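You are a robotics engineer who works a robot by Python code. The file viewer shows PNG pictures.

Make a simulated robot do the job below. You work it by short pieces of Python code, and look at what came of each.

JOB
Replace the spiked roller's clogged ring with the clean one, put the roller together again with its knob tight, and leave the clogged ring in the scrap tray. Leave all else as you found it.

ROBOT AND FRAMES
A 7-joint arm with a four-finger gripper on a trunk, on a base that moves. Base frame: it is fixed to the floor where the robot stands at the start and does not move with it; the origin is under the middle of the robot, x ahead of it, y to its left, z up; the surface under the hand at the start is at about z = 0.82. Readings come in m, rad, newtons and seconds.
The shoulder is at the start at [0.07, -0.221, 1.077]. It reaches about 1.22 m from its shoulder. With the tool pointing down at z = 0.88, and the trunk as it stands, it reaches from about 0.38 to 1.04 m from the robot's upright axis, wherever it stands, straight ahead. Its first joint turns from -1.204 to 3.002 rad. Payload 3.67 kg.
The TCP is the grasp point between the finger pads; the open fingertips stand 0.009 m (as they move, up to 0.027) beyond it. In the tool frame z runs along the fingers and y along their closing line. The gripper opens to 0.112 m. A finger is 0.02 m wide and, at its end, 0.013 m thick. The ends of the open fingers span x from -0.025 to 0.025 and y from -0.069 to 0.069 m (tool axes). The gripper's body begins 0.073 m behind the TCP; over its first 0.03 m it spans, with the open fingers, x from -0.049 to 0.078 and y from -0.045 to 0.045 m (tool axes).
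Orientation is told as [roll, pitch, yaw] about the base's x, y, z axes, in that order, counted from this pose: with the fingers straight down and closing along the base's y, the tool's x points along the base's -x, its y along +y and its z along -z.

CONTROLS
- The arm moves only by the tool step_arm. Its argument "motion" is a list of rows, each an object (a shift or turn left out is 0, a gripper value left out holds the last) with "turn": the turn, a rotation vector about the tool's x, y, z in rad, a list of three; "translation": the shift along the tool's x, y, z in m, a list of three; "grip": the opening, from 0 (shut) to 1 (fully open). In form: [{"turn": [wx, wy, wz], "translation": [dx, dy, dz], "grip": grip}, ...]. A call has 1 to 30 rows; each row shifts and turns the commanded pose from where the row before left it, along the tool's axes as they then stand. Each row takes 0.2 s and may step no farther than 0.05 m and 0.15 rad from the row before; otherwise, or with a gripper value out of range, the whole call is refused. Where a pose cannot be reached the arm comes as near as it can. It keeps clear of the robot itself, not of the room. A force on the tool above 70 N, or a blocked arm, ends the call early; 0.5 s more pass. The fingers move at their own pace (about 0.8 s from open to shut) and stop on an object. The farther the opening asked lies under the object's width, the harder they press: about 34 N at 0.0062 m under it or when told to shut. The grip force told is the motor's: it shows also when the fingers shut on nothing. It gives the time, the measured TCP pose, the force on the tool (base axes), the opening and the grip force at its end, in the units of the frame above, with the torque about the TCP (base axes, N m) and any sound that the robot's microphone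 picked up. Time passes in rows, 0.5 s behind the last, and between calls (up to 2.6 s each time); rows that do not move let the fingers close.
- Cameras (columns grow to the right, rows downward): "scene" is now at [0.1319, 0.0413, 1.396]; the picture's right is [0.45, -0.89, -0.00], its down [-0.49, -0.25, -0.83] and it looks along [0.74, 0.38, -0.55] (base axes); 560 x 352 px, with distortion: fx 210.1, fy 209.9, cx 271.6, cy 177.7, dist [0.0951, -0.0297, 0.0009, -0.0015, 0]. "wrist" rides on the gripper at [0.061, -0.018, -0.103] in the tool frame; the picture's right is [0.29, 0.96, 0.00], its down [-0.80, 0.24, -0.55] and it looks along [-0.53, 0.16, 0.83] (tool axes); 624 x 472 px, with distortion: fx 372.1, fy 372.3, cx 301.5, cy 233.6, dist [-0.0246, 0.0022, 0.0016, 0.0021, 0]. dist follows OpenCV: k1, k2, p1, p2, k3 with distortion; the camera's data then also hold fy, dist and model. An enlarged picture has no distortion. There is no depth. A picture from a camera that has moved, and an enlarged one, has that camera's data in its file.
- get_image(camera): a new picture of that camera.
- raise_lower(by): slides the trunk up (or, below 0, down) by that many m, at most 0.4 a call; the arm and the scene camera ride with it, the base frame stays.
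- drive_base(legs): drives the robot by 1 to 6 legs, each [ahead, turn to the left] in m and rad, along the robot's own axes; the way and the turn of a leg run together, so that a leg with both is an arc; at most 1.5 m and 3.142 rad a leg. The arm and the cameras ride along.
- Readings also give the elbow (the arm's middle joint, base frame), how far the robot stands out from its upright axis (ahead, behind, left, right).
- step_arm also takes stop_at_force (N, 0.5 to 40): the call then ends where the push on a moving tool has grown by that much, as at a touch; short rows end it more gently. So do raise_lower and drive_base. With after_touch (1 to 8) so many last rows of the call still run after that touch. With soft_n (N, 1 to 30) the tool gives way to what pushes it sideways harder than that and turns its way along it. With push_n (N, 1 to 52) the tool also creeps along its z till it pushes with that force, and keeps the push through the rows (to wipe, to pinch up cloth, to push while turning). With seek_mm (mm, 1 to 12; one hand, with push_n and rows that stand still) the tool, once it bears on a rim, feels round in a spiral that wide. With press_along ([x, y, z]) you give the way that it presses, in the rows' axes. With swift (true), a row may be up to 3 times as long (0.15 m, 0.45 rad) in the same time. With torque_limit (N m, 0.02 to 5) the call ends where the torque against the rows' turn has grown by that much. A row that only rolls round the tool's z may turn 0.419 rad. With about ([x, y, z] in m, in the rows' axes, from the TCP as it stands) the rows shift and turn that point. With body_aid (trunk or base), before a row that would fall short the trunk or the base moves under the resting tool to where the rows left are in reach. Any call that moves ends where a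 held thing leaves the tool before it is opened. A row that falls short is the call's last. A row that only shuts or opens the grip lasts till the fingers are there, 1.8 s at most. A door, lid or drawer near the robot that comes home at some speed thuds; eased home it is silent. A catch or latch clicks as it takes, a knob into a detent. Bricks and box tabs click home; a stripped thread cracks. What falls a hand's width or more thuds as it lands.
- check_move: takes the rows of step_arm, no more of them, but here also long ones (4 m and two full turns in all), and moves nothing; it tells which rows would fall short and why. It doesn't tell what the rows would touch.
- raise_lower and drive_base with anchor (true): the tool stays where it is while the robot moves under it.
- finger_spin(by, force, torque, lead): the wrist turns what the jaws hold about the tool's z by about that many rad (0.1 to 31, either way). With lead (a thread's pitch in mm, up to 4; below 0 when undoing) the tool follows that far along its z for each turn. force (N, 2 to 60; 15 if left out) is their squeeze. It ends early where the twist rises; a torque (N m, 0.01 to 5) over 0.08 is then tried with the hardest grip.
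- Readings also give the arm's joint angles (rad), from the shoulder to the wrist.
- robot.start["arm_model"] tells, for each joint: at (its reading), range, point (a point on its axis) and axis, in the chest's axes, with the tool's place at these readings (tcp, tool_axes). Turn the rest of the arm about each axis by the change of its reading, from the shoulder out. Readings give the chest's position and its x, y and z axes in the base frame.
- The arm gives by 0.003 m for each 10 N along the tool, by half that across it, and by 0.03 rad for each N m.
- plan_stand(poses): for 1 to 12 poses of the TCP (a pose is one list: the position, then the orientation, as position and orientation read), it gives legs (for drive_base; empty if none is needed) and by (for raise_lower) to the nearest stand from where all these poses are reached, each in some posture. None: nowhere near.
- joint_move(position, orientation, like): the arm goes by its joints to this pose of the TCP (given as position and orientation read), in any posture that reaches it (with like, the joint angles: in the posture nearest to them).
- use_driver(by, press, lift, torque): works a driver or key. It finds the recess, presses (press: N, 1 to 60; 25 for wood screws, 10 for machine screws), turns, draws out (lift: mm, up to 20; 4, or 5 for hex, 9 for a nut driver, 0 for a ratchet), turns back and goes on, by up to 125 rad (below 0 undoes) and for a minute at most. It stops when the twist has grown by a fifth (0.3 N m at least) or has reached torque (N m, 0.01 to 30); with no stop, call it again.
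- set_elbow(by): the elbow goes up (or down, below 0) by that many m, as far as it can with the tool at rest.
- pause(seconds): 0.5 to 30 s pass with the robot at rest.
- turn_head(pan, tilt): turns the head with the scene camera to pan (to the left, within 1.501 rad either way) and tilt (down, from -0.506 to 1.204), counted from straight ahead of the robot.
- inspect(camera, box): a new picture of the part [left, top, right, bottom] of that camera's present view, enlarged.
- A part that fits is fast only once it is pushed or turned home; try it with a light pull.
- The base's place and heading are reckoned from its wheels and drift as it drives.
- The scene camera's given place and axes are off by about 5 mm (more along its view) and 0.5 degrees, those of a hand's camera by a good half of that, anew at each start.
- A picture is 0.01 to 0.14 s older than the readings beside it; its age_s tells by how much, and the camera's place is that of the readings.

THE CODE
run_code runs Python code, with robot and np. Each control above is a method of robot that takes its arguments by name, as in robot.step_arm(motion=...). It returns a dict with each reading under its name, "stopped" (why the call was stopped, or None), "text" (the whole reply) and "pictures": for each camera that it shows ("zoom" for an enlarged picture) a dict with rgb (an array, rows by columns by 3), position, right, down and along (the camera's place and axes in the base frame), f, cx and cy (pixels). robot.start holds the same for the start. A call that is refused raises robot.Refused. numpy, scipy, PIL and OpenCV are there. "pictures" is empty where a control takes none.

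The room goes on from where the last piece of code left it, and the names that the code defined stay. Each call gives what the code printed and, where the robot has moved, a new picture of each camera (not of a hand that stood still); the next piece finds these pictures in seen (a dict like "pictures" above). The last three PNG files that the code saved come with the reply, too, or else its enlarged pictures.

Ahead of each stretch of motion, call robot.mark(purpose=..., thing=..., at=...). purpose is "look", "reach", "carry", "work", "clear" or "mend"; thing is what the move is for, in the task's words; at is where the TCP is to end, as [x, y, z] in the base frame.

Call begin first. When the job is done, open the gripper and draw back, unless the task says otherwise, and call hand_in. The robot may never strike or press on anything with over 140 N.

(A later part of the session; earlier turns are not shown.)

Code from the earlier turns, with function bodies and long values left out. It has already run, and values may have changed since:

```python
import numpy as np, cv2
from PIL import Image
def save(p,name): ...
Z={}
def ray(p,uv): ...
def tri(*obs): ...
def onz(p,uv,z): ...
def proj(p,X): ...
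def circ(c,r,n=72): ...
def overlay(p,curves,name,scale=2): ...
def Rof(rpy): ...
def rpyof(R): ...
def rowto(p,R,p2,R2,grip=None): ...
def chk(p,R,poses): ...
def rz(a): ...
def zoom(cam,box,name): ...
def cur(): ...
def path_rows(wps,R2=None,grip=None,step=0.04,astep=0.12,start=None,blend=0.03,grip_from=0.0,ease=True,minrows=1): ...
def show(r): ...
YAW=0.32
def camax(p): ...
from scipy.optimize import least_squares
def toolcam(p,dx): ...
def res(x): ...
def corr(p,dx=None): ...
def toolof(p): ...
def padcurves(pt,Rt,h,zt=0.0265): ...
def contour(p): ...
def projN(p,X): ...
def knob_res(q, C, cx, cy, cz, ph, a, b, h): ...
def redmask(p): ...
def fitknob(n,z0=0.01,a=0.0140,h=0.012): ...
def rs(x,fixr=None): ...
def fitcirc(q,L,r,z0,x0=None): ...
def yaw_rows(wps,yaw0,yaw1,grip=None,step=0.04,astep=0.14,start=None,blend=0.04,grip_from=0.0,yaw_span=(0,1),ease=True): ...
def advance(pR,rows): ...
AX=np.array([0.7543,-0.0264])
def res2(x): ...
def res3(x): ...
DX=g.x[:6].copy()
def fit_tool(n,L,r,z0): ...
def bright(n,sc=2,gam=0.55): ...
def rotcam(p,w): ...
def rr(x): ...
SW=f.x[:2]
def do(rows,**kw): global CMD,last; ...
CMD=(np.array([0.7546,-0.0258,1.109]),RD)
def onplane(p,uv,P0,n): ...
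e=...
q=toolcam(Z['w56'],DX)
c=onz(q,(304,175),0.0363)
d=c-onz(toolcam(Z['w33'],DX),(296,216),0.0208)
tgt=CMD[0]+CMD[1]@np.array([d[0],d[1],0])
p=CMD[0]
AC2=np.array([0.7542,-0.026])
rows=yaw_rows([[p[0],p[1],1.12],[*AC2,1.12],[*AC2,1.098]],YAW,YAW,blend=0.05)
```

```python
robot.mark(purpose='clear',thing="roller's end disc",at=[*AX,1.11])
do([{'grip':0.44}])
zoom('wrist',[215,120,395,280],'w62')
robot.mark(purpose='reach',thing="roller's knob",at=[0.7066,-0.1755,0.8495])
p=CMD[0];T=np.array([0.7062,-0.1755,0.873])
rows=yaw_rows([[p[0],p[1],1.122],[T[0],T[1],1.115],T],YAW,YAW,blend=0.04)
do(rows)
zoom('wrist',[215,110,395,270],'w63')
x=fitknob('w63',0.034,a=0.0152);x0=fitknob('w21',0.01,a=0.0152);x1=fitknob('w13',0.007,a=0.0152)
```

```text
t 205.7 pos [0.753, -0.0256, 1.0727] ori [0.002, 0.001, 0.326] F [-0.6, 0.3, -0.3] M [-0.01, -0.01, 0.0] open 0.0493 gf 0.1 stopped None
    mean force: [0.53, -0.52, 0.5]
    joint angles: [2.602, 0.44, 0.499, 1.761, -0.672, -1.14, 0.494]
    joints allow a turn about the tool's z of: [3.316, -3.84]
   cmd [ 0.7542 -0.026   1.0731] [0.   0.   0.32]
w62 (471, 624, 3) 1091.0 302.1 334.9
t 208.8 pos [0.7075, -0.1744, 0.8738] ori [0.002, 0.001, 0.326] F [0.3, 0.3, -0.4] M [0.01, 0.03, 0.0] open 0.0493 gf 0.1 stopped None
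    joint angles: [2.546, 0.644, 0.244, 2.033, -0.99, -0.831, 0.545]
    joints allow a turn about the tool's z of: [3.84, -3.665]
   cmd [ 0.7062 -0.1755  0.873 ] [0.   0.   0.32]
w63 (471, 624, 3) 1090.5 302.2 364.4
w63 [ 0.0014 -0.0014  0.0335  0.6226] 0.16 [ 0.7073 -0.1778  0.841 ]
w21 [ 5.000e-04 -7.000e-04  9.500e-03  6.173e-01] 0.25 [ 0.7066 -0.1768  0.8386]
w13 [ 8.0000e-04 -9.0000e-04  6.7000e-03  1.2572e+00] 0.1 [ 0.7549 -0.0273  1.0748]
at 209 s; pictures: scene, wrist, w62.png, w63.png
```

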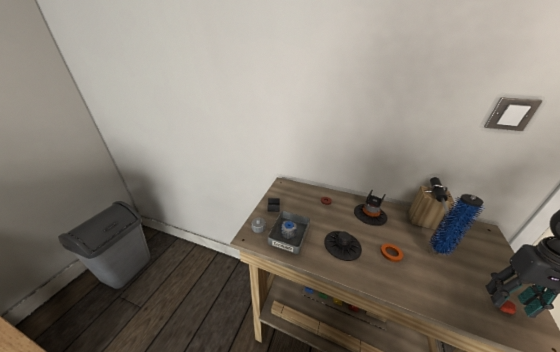

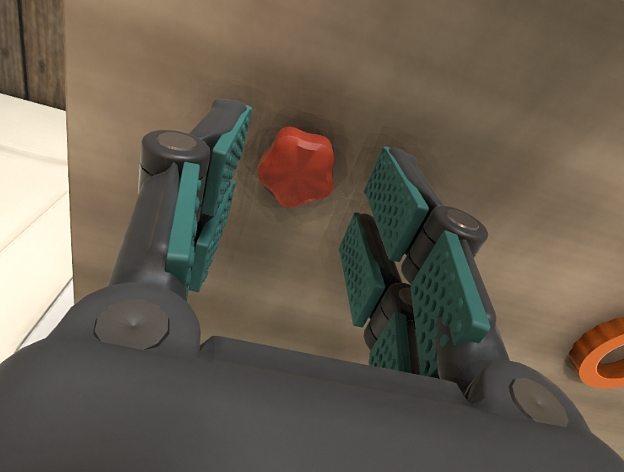

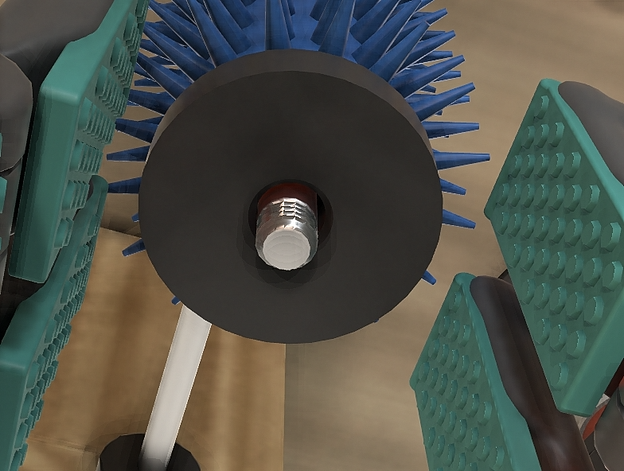

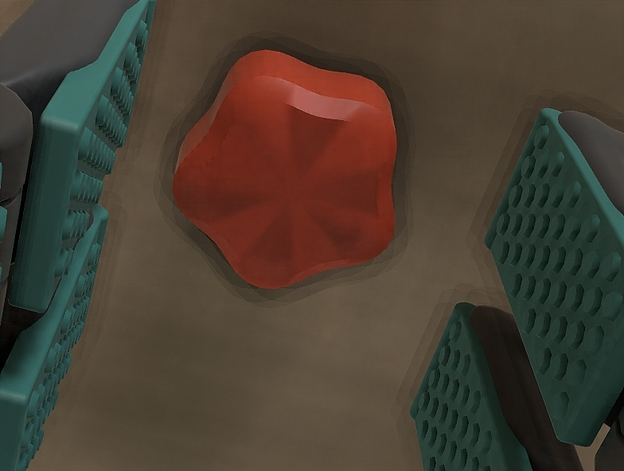

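```python
tgt=CMD[0]+CMD[1]@np.array([0.0011,-0.0012,0]);tgt[2]=0.8508
do(yaw_rows([tgt],YAW,YAW,step=0.009))
zoom('wrist',[215,130,395,290],'w64');fitknob('w64',0.011,a=0.0152)
do([{'grip':0.0}])
zoom('wrist',[215,130,395,290],'w65')
```

```text
t 210.1 pos [0.7054, -0.178, 0.8512] ori [0.002, 0.001, 0.326] F [0.1, -0.5, 0.1] M [-0.02, -0.01, -0.01] open 0.0493 gf 0.1 stopped None
    joint angles: [2.517, 0.635, 0.229, 2.037, -1.011, -0.787, 0.553]
    joints allow a turn about the tool's z of: [4.014, -3.665]
   cmd [ 0.7055 -0.177   0.8508] [0.   0.   0.32]
w64 (471, 624, 3) 1091.7 302.2 305.5
w64 [-3.0000e-04  5.0000e-04  1.2400e-02  1.8717e+00] 0.47 [ 0.7073 -0.1787  0.8391]
t 211.2 pos [0.705, -0.1776, 0.8514] ori [0.004, 0.001, 0.326] F [-0.2, -0.4, 0.3] M [0.01, -0.02, 0.01] open 0.0294 gf 33.3 stopped None
    mean force: [0.1, 0.04, 0.09]
    joint angles: [2.517, 0.635, 0.229, 2.037, -1.009, -0.787, 0.553]
    joints allow a turn about the tool's z of: [4.014, -3.665]
   cmd [ 0.7055 -0.177   0.8508] [0.   0.   0.32]
w65 (471, 624, 3) 1091.7 302.2 305.5
at 211 s; pictures: scene, wrist, w64.png, w65.png
```

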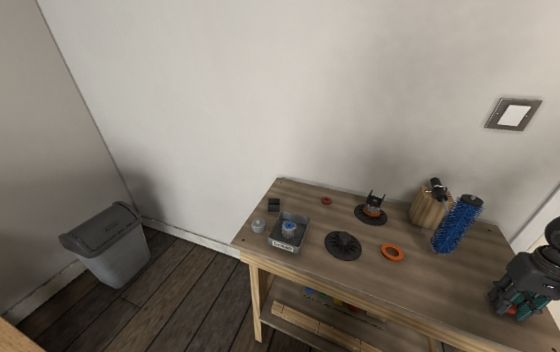

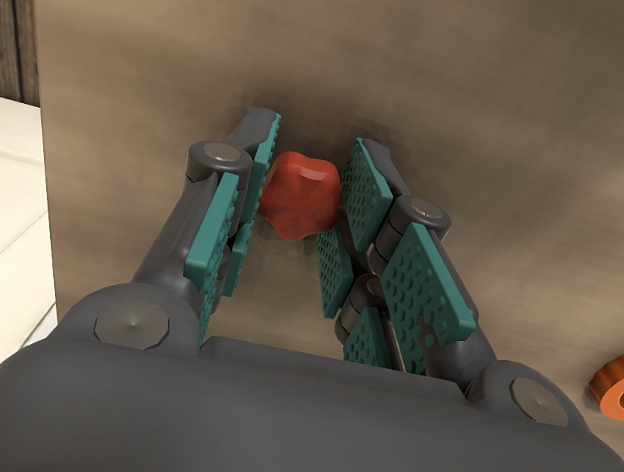

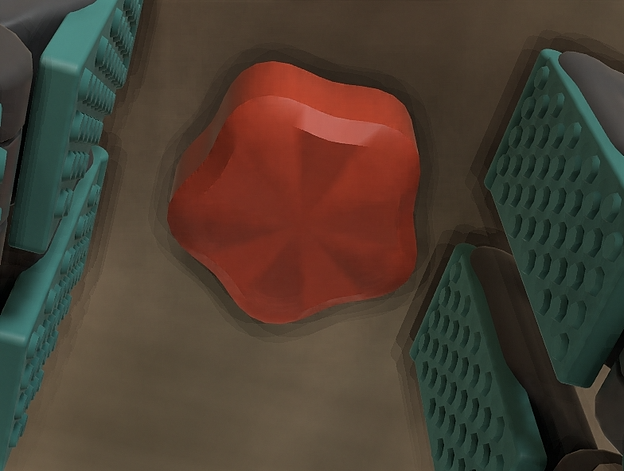

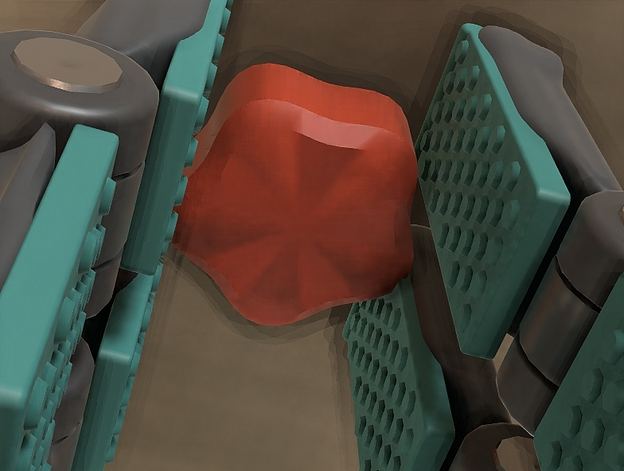

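```python
robot.mark(purpose='carry',thing="roller's knob",at=[*AX,1.09])
p=CMD[0];AC3=np.array([0.7543,-0.0266])
rows=yaw_rows([[p[0],p[1],1.125],[*AC3,1.125],[*AC3,1.103]],YAW,YAW,blend=0.05)
do(rows)
zoom('wrist',[225,100,385,250],'w66')
zoom('scene',[455,178,505,215],'s45')
print(toolof(Z['w66'])[0],rpyof(toolof(Z['w66'])[1]))
bright('w66').save('o1.png')
```

```text
t 214.3 pos [0.7566, -0.027, 1.1045] ori [0.004, 0.001, 0.326] F [0.1, -0.3, -0.1] M [0.01, 0.01, -0.02] open 0.0294 gf 33.6 stopped None
    joint angles: [2.628, 0.438, 0.504, 1.728, -0.646, -1.19, 0.471]
    joints allow a turn about the tool's z of: [3.316, -3.84]
   cmd [ 0.7543 -0.0266  1.103 ] [0.   0.   0.32]
w66 (471, 624, 3) 1162.0 301.5 419.8
s45 (350, 560, 3) 2080.6 -1671.7 -0.9
[ 0.75556751 -0.02780871  1.10516208] [0.00436337 0.00365782 0.32359685]
at 214 s; pictures: scene, wrist, w66.png, s45.png, o1.png
```

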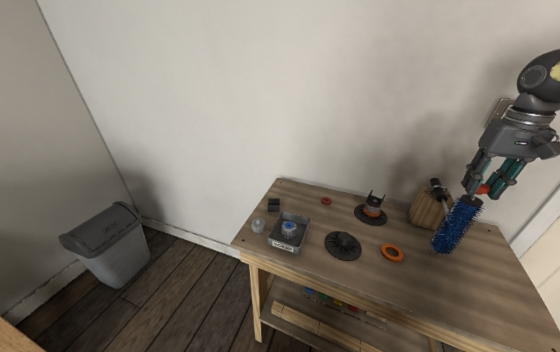

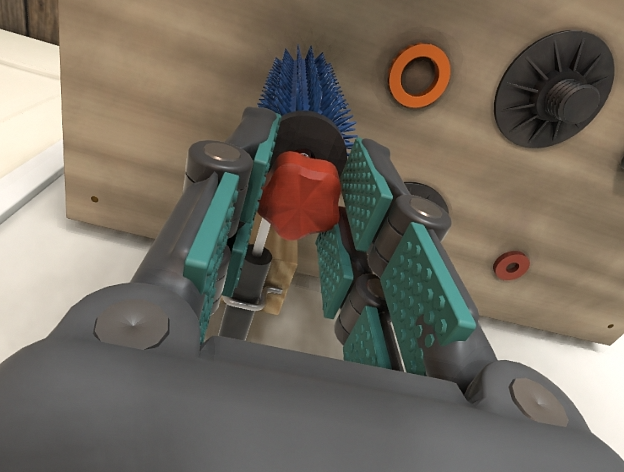

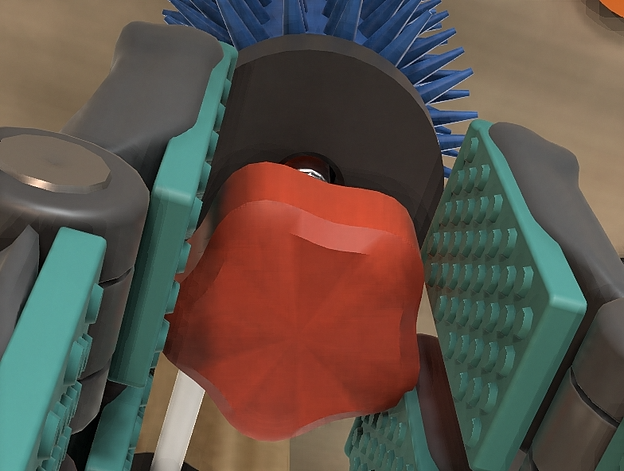

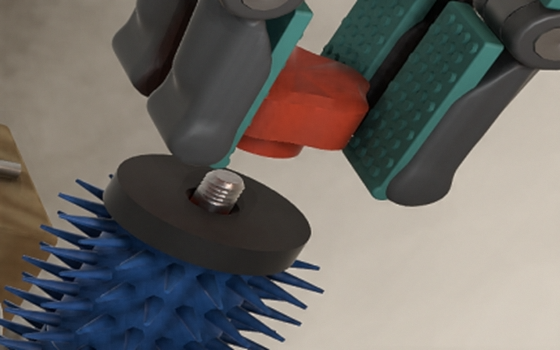

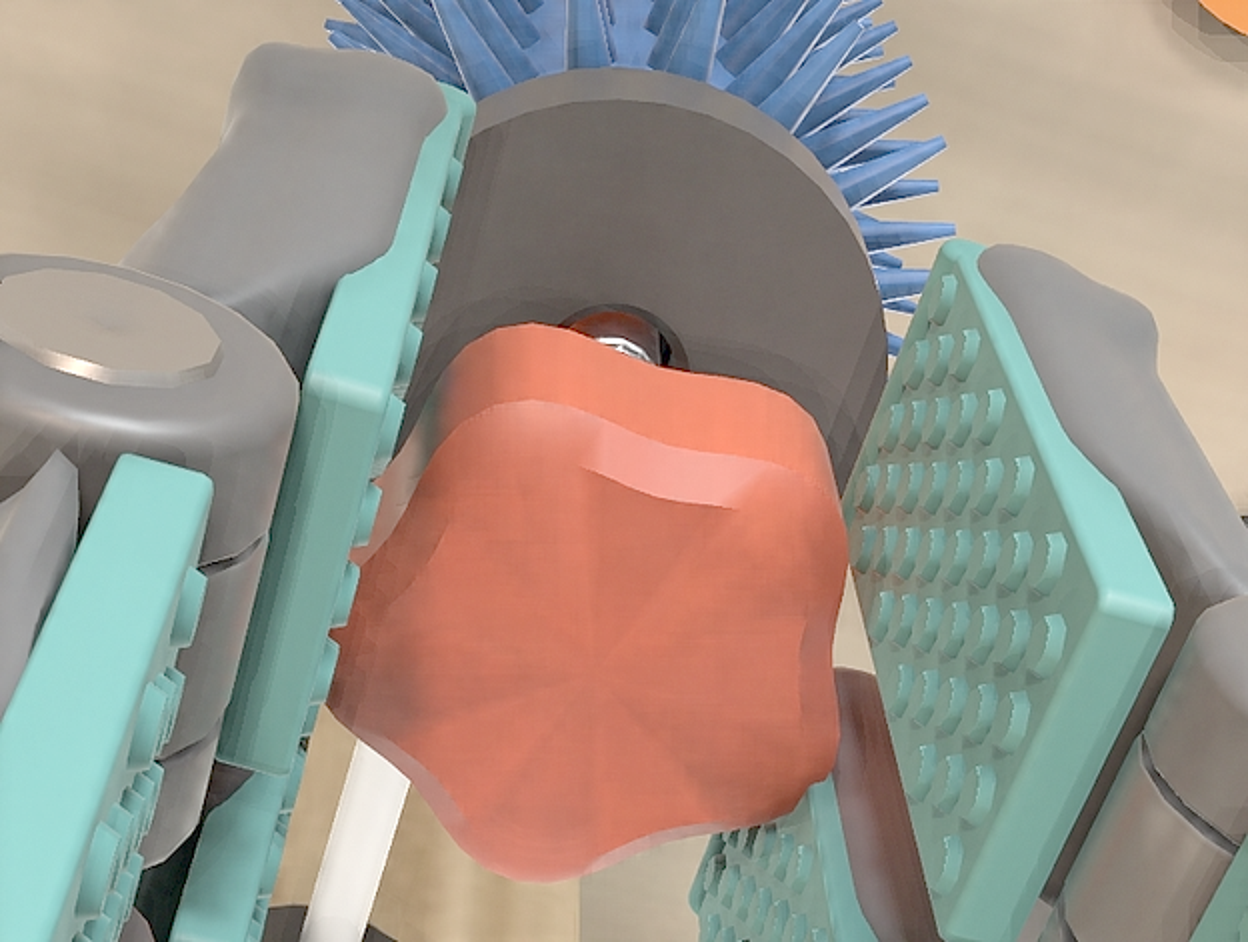

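```python
L=(np.array([(620,100),(540,109),(475,135),(700,113),(780,152),(845,215),(880,290),(888,360)])+0.5)/2-0.5
q=toolcam(Z['w66'],DX)
for z in (0.0515,0.0525,0.0535):
    P=np.array([onz(q,uv,z) for uv in L]);f=least_squares(lambda x:(np.hypot(P[:,0]-x[0],P[:,1]-x[1])-0.0197)*1000,[0,0],x_scale=0.001);print(z,f.x.round(4),f.fun.round(2))
    print('  hole',[onz(q,uv,z).round(4) for uv in [(309.7,151.7),(343.7,179.7)]])
print('knob',[onz(q,(296,343),z).round(4) for z in (0.0105,0.0115,0.0125)])
# scene: axle line against the knob's neck
S=rotcam(Z['s45'],SW)
overlay(S,[circ([0.7544,-0.0264,z],r) for z,r in ((1.0528,0.0197),(1.060,0.003),(1.0733,0.0095),(1.081,0.0165),(1.093,0.0165))],'o1.png')
```

```text
0.0515 [0.0011 0.0011] [-0.03  0.   -0.01 -0.03 -0.01  0.1   0.03 -0.1 ]
  hole [array([ 0.0065, -0.0001,  0.0515]), array([0.004 , 0.0058, 0.0515])]
0.0525 [0.0009 0.0013] [-0.04  0.02  0.04 -0.06 -0.03  0.09  0.05 -0.06]
  hole [array([0.0062, 0.0001, 0.0525]), array([0.0036, 0.006 , 0.0525])]
0.0535 [0.0006 0.0014] [-0.05  0.04  0.08 -0.08 -0.06  0.08  0.06 -0.02]
  hole [array([0.0058, 0.0002, 0.0535]), array([0.0032, 0.0061, 0.0535])]
knob [array([-0.001 ,  0.0002,  0.0105]), array([-0.0015,  0.0003,  0.0115]), array([-0.0021,  0.0005,  0.0125])]
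at 214 s; pictures: o1.png
```

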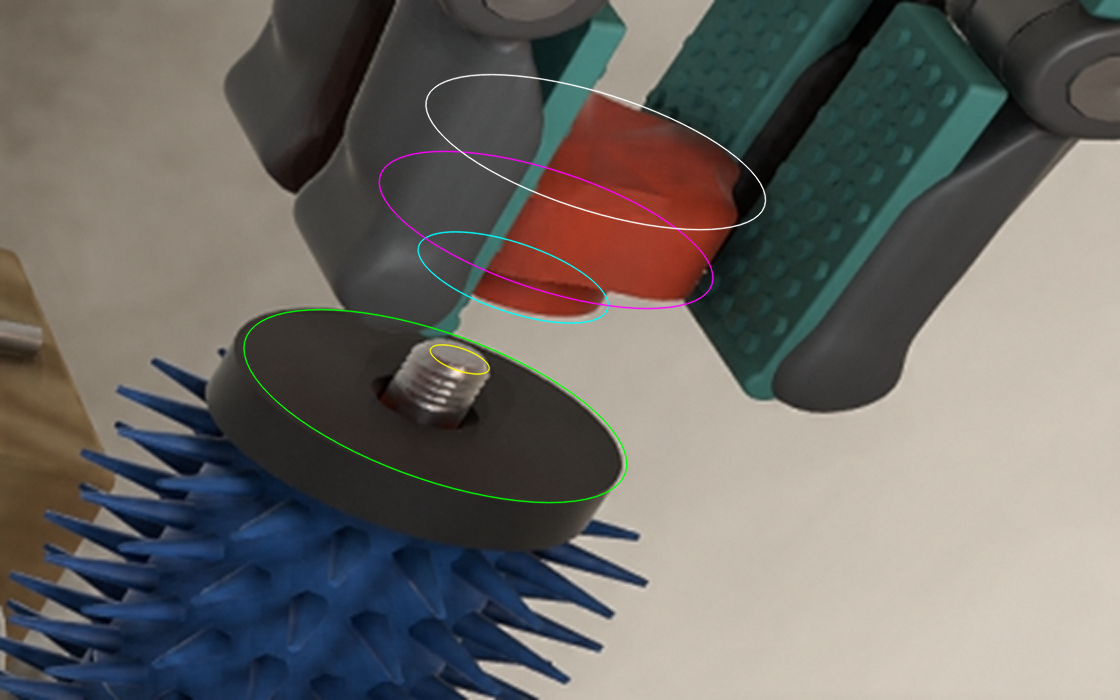

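```python
do([{'translation':[0.00075,0.0003,0.003]}]*2+[{'translation':[0,0,0.0015]}]*8,stop_at_force=3)
zoom('wrist',[225,100,385,250],'w67')
zoom('scene',[455,178,505,215],'s46')
print(toolof(Z['w67'])[0],rpyof(toolof(Z['w67'])[1]))
```

```text
t 216.2 pos [0.7543, -0.0267, 1.0917] ori [0.007, 0.001, 0.327] F [3.1, 0.6, -0.7] M [0.11, -0.05, 0.01] open 0.0302 gf 33.1 stopped stopped in row 7: the force on the tool changed by as much as was asked; the commanded pose now lies on the row's line, as far along as the tool got
    joint angles: [2.623, 0.438, 0.497, 1.745, -0.649, -1.162, 0.476]
    joints allow a turn about the tool's z of: [3.316, -3.84]
    stopped in row 7: the force on the tool changed by as much as was asked; the commanded pose now lies on the row's line, as far along as the tool got
   cmd [ 0.7533 -0.0265  1.0918] [0.   0.   0.32]
w67 (471, 624, 3) 1162.0 301.5 419.8
s46 (350, 560, 3) 2080.6 -1671.7 -0.9
[ 0.75449624 -0.02776867  1.0917996 ] [0.00816801 0.00068108 0.32487525]
at 216 s; pictures: scene, wrist, w67.png, s46.png
```

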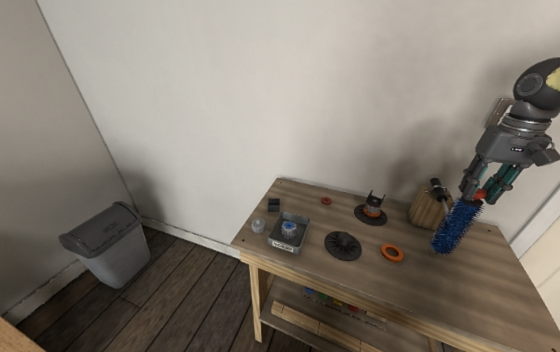

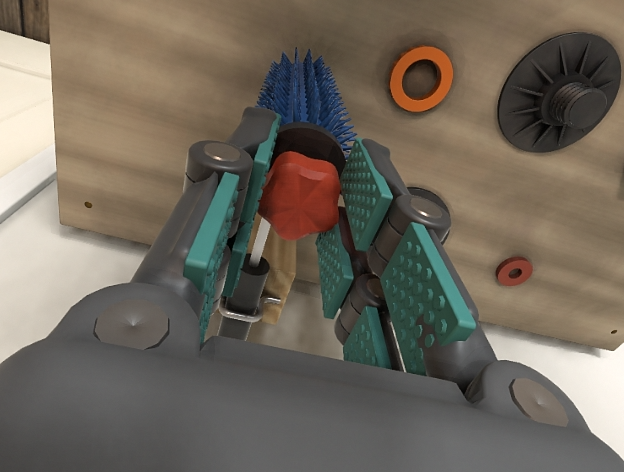

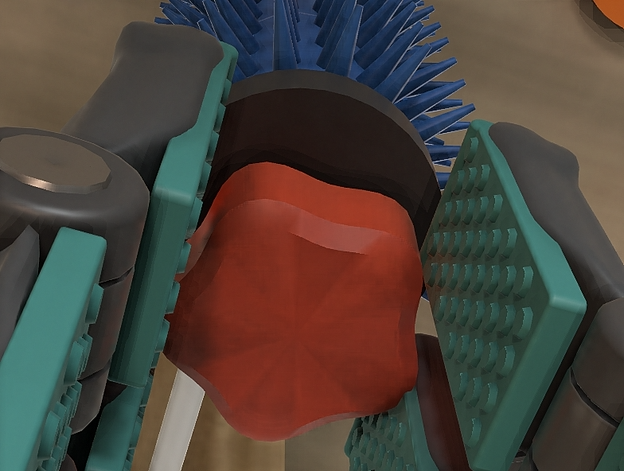

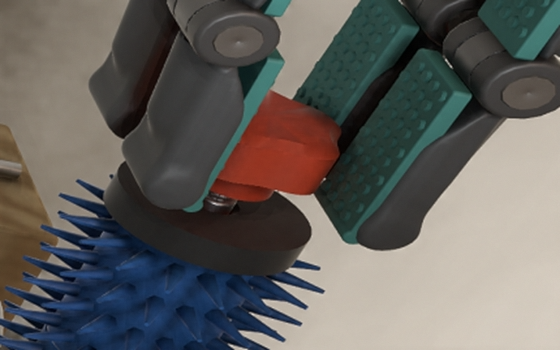

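```python
robot.mark(purpose='work',thing="roller's knob",at=[*AX,1.084])
rows=[{'translation':[-0.0005,0,0],'turn':[0,0,0.1]}]+[{'turn':[0,0,0.3]}]*9+[{'turn':[0,0,0.15]}]
print(robot.check_move(motion=rows)['text'])
do(rows,push_n=4,torque_limit=0.4)
zoom('wrist',[225,100,385,250],'w68')
zoom('scene',[455,178,505,215],'s47')
print(toolof(Z['w68'])[0],rpyof(toolof(Z['w68'])[1]))
```

```text
every row is in reach
t 219.1 pos [0.7554, -0.0265, 1.092] ori [0.003, 0.007, -2.626] F [4.9, 3.3, 4.9] M [-0.22, -0.34, 0.06] open 0.0302 gf 32.8 stopped None
    joint angles: [2.73, -0.232, -0.171, 1.747, 0.328, -1.03, 2.618]
    joints allow a turn about the tool's z of: [0.0, -6.283]
   cmd [ 0.7554 -0.0265  1.092 ] [ 0.003  0.007 -2.626]
w68 (471, 624, 3) 1162.0 301.5 419.8
s47 (350, 560, 3) 2080.6 -1671.7 -0.9
[ 0.75482668 -0.02569043  1.09183146] [ 1.47348421e-03  8.10604733e-03 -2.62899274e+00]
at 219 s; pictures: scene, wrist, w68.png, s47.png
```

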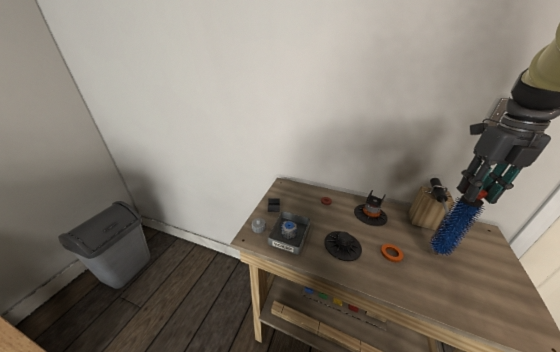

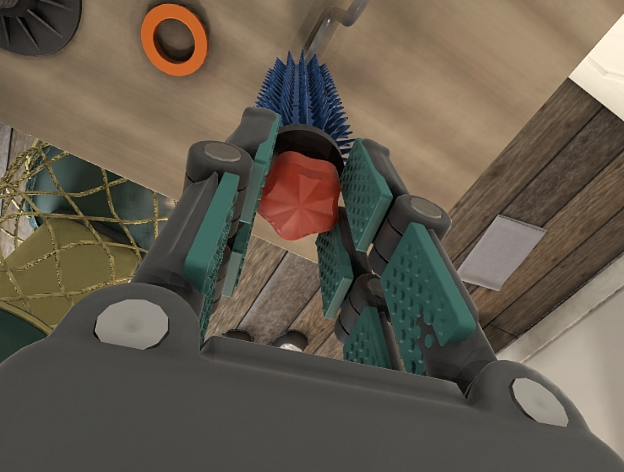

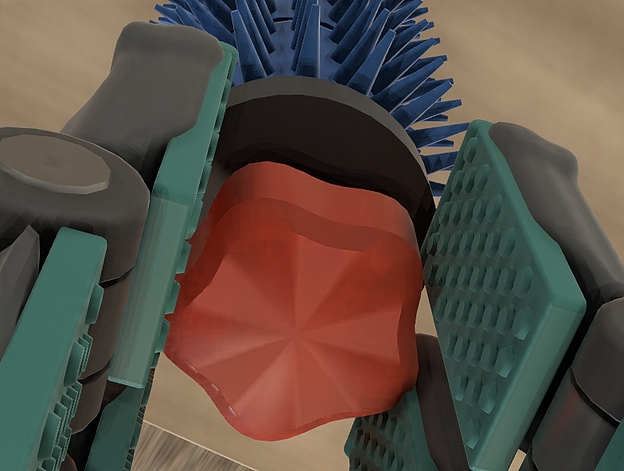

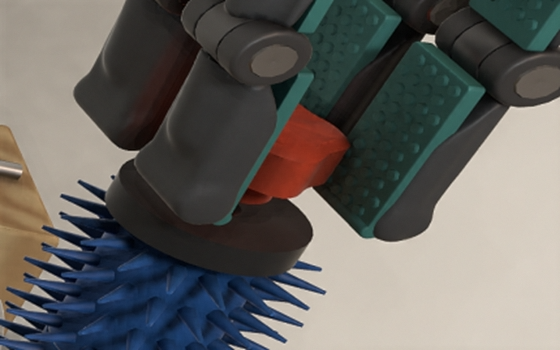

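```python
last=robot.finger_spin(by=31,force=15,torque=0.8,lead=1.25);print(last['text']);CMD=cur()
zoom('wrist',[215,130,395,290],'w69')
zoom('scene',[455,178,505,215],'s48')
fitknob('w69',0.011,a=0.0152)
```

```text
time: 278.0
position: [0.7557, -0.0253, 1.089]
orientation: [0.008, 0.009, -2.291]
force: [-0.1, 1.2, 0.5]
mean force: [0.06, 0.13, -0.05]
moment: [-0.01, 0.01, -0.02]
opening: 0.0445
grip_force: 0.1
joint angles: [2.724, -0.26, -0.194, 1.749, 0.367, -1.031, 2.251]
elbow: [0.318, -0.0226, 1.5233]
trunk travel left (down, up): [-0.524, 0.316]
robot x, y, heading: [-0.0025, -0.0015, 0.227]
stands out: [0.789, 0.28, 0.3, 0.303]
chest position: [0.0015, -0.0004, 1.0746]
chest axes: [[0.9735, 0.2286, -0.0002], [-0.2286, 0.9735, 0.0], [0.0002, 0.0001, 1.0]]
head pan, tilt: [0.471, 0.586]
fingers rolled: 15.376
strokes: 6
w69 (471, 624, 3) 1091.7 302.2 305.5
s48 (350, 560, 3) 2080.6 -1671.7 -0.9
w69 [-0.0011 -0.0002  0.0129  0.0252] 0.18 [ 0.7541 -0.025   1.0764]
at 278 s; pictures: scene, wrist, w69.png, s48.png
```

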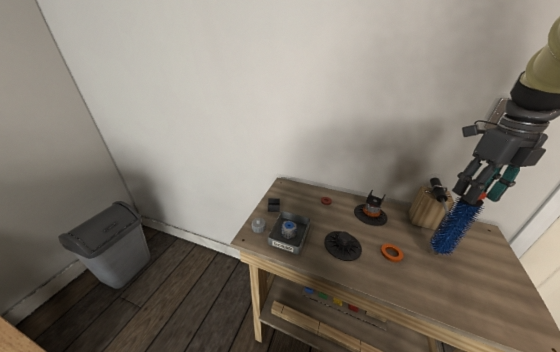

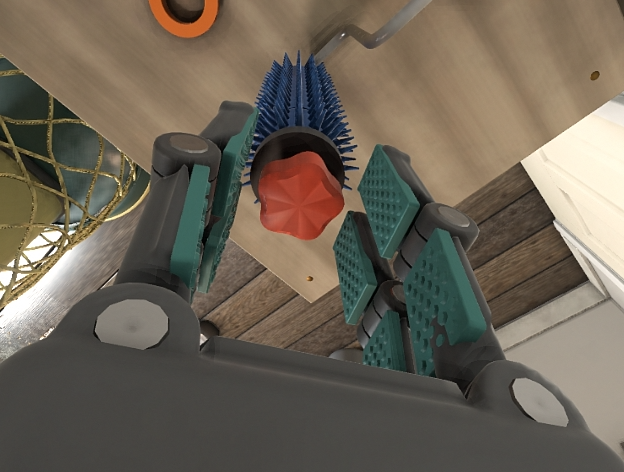

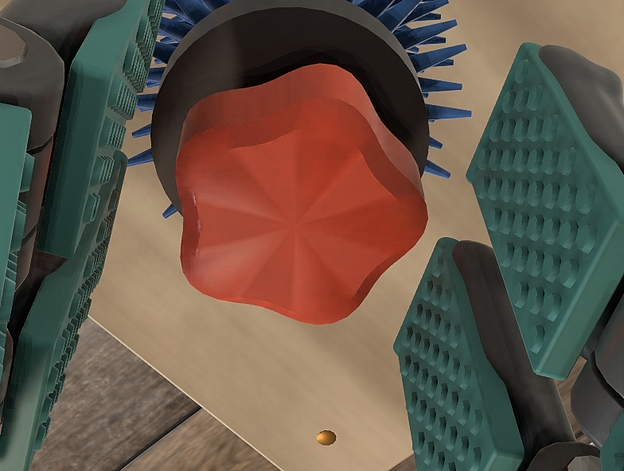

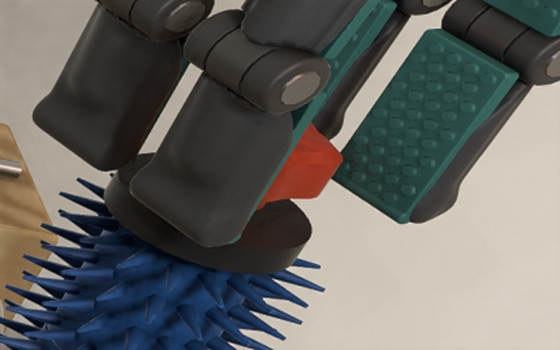

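```python
last=robot.finger_spin(by=20,force=15,torque=0.8,lead=1.25);print(last['text']);CMD=cur()
zoom('wrist',[215,130,395,290],'w70')
zoom('scene',[455,178,505,215],'s49')
fitknob('w70',0.011,a=0.0152)
```

```text
time: 320.9
position: [0.7548, -0.0267, 1.0861]
orientation: [-0.016, -0.018, 0.845]
force: [0.5, -0.8, 0.7]
mean force: [0.12, 0.05, 0.02]
moment: [-0.02, -0.02, 0.02]
opening: 0.0445
grip_force: 0.0
joint angles: [2.658, 0.375, 0.419, 1.761, -0.588, -1.093, -0.093]
elbow: [0.4071, -0.314, 1.4955]
trunk travel left (down, up): [-0.524, 0.316]
robot x, y, heading: [-0.0025, -0.0015, 0.227]
stands out: [0.788, 0.28, 0.3, 0.488]
chest position: [0.0003, -0.0004, 1.076]
chest axes: [[0.9735, 0.2286, -0.0002], [-0.2286, 0.9735, 0.0004], [0.0003, -0.0003, 1.0]]
head pan, tilt: [0.471, 0.586]
fingers rolled: 7.121
strokes: 5
stopped: the twist at the wrist rose to the torque asked for
w70 (471, 624, 3) 1091.7 302.2 305.5
s49 (350, 560, 3) 2080.6 -1671.7 -0.9
w70 [-2.0000e-04 -3.0000e-04  1.2700e-02  1.1198e+00] 0.26 [ 0.7557 -0.0268  1.0755]
at 321 s; pictures: scene, wrist, w70.png, s49.png
```

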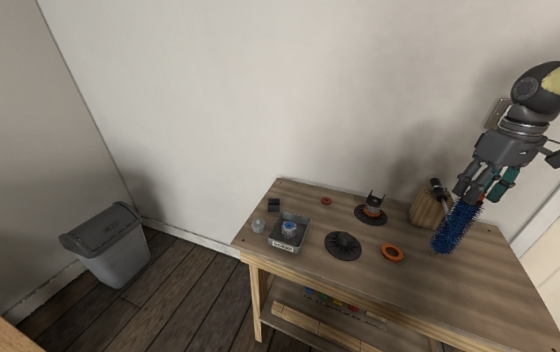

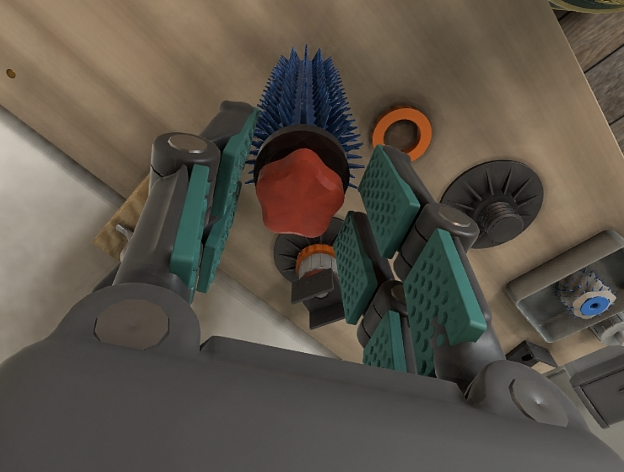

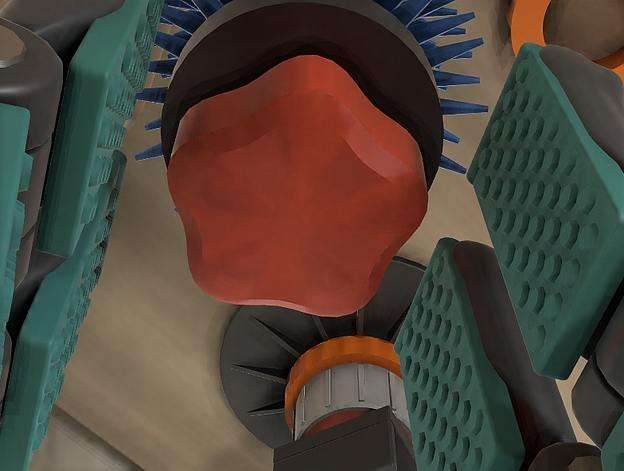

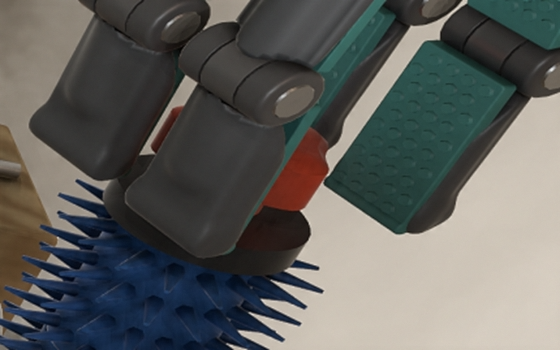

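```python
p=CMD[0]
robot.mark(purpose='clear',thing="roller's knob",at=[0.70,-0.045,1.24])
rows=yaw_rows([[p[0],p[1],1.17],[0.70,-0.045,1.24]],0.845,0.845,blend=0.04,grip=1.0,grip_from=0.3,step=0.035)
do(rows)
zoom('scene',[458,180,498,216],'s50')
Image.fromarray(np.hstack([np.asarray(Z['s8']['rgb']),np.asarray(Z['s50']['rgb'])]).astype(np.uint8)).save('o1.png')
zoom('scene',[425,175,505,260],'s51')
Image.fromarray(np.hstack([np.asarray(Z['s6']['rgb']),np.asarray(Z['s51']['rgb'])]).astype(np.uint8)).save('o2.png')
zoom('scene',[235,165,420,285],'s52')
import os
Image.open('o1.png').save('f1.png');Image.open('o2.png').save('f2.png');Image.open('s52.png').save('f3.png')
```

```text
t 322.7 pos [0.6994, -0.0452, 1.2433] ori [0.001, -0.001, 0.846] F [0.3, -0.2, 0.8] M [-0.05, 0.03, -0.01] open 0.1121 gf 0.0 stopped None
    joint angles: [2.848, 0.408, 0.466, 1.702, -0.499, -1.367, -0.124]
    joints allow a turn about the tool's z of: [2.967, -3.316]
   cmd [ 0.7   -0.045  1.24 ] [0.    0.    0.845]
s50 (350, 560, 3) 2142.8 -1711.9 -20.2
s51 (350, 560, 3) 904.0 -507.8 11.8
s52 (350, 560, 3) 626.4 120.4 37.8
at 323 s; pictures: scene, wrist, f1.png, f2.png, f3.png
```

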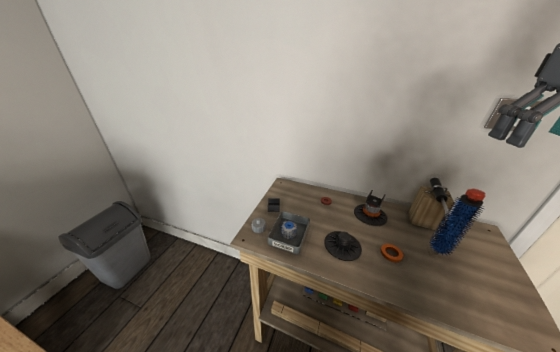

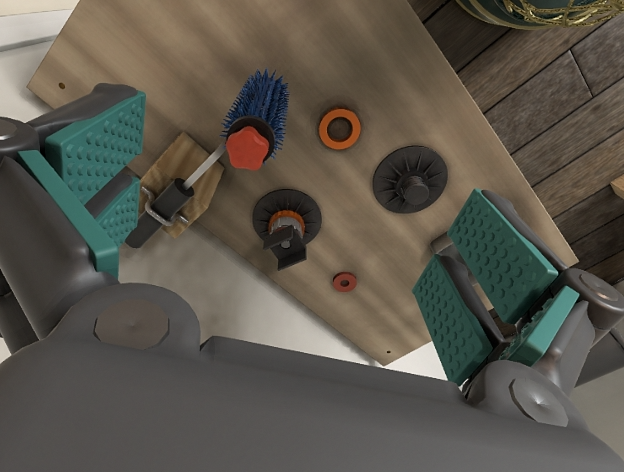

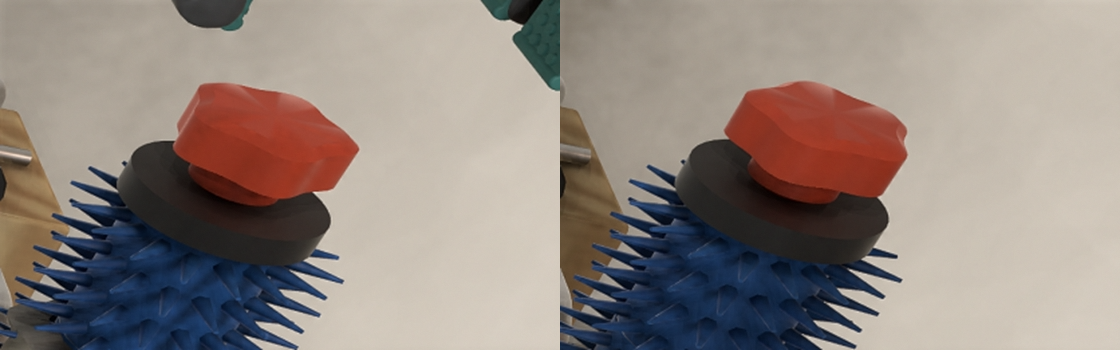

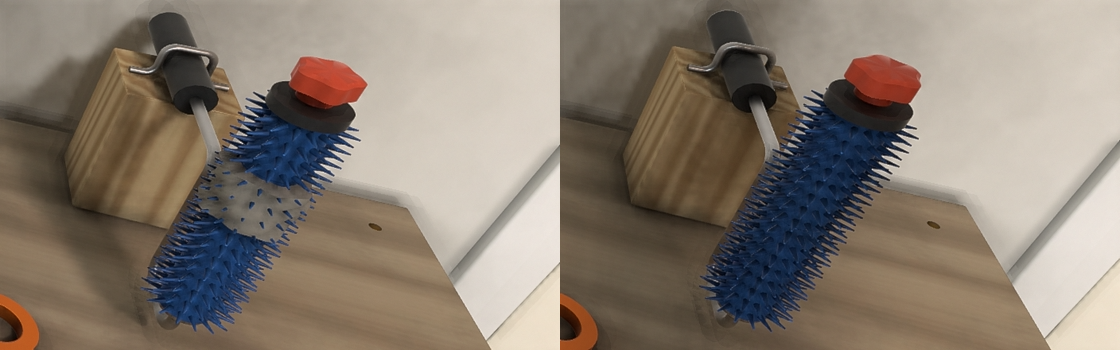

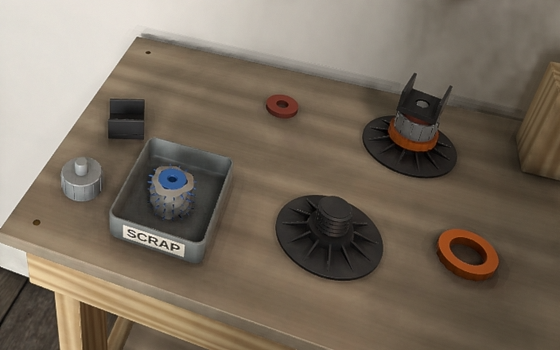

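Request:
hand_in()

```text
Handed in.
```

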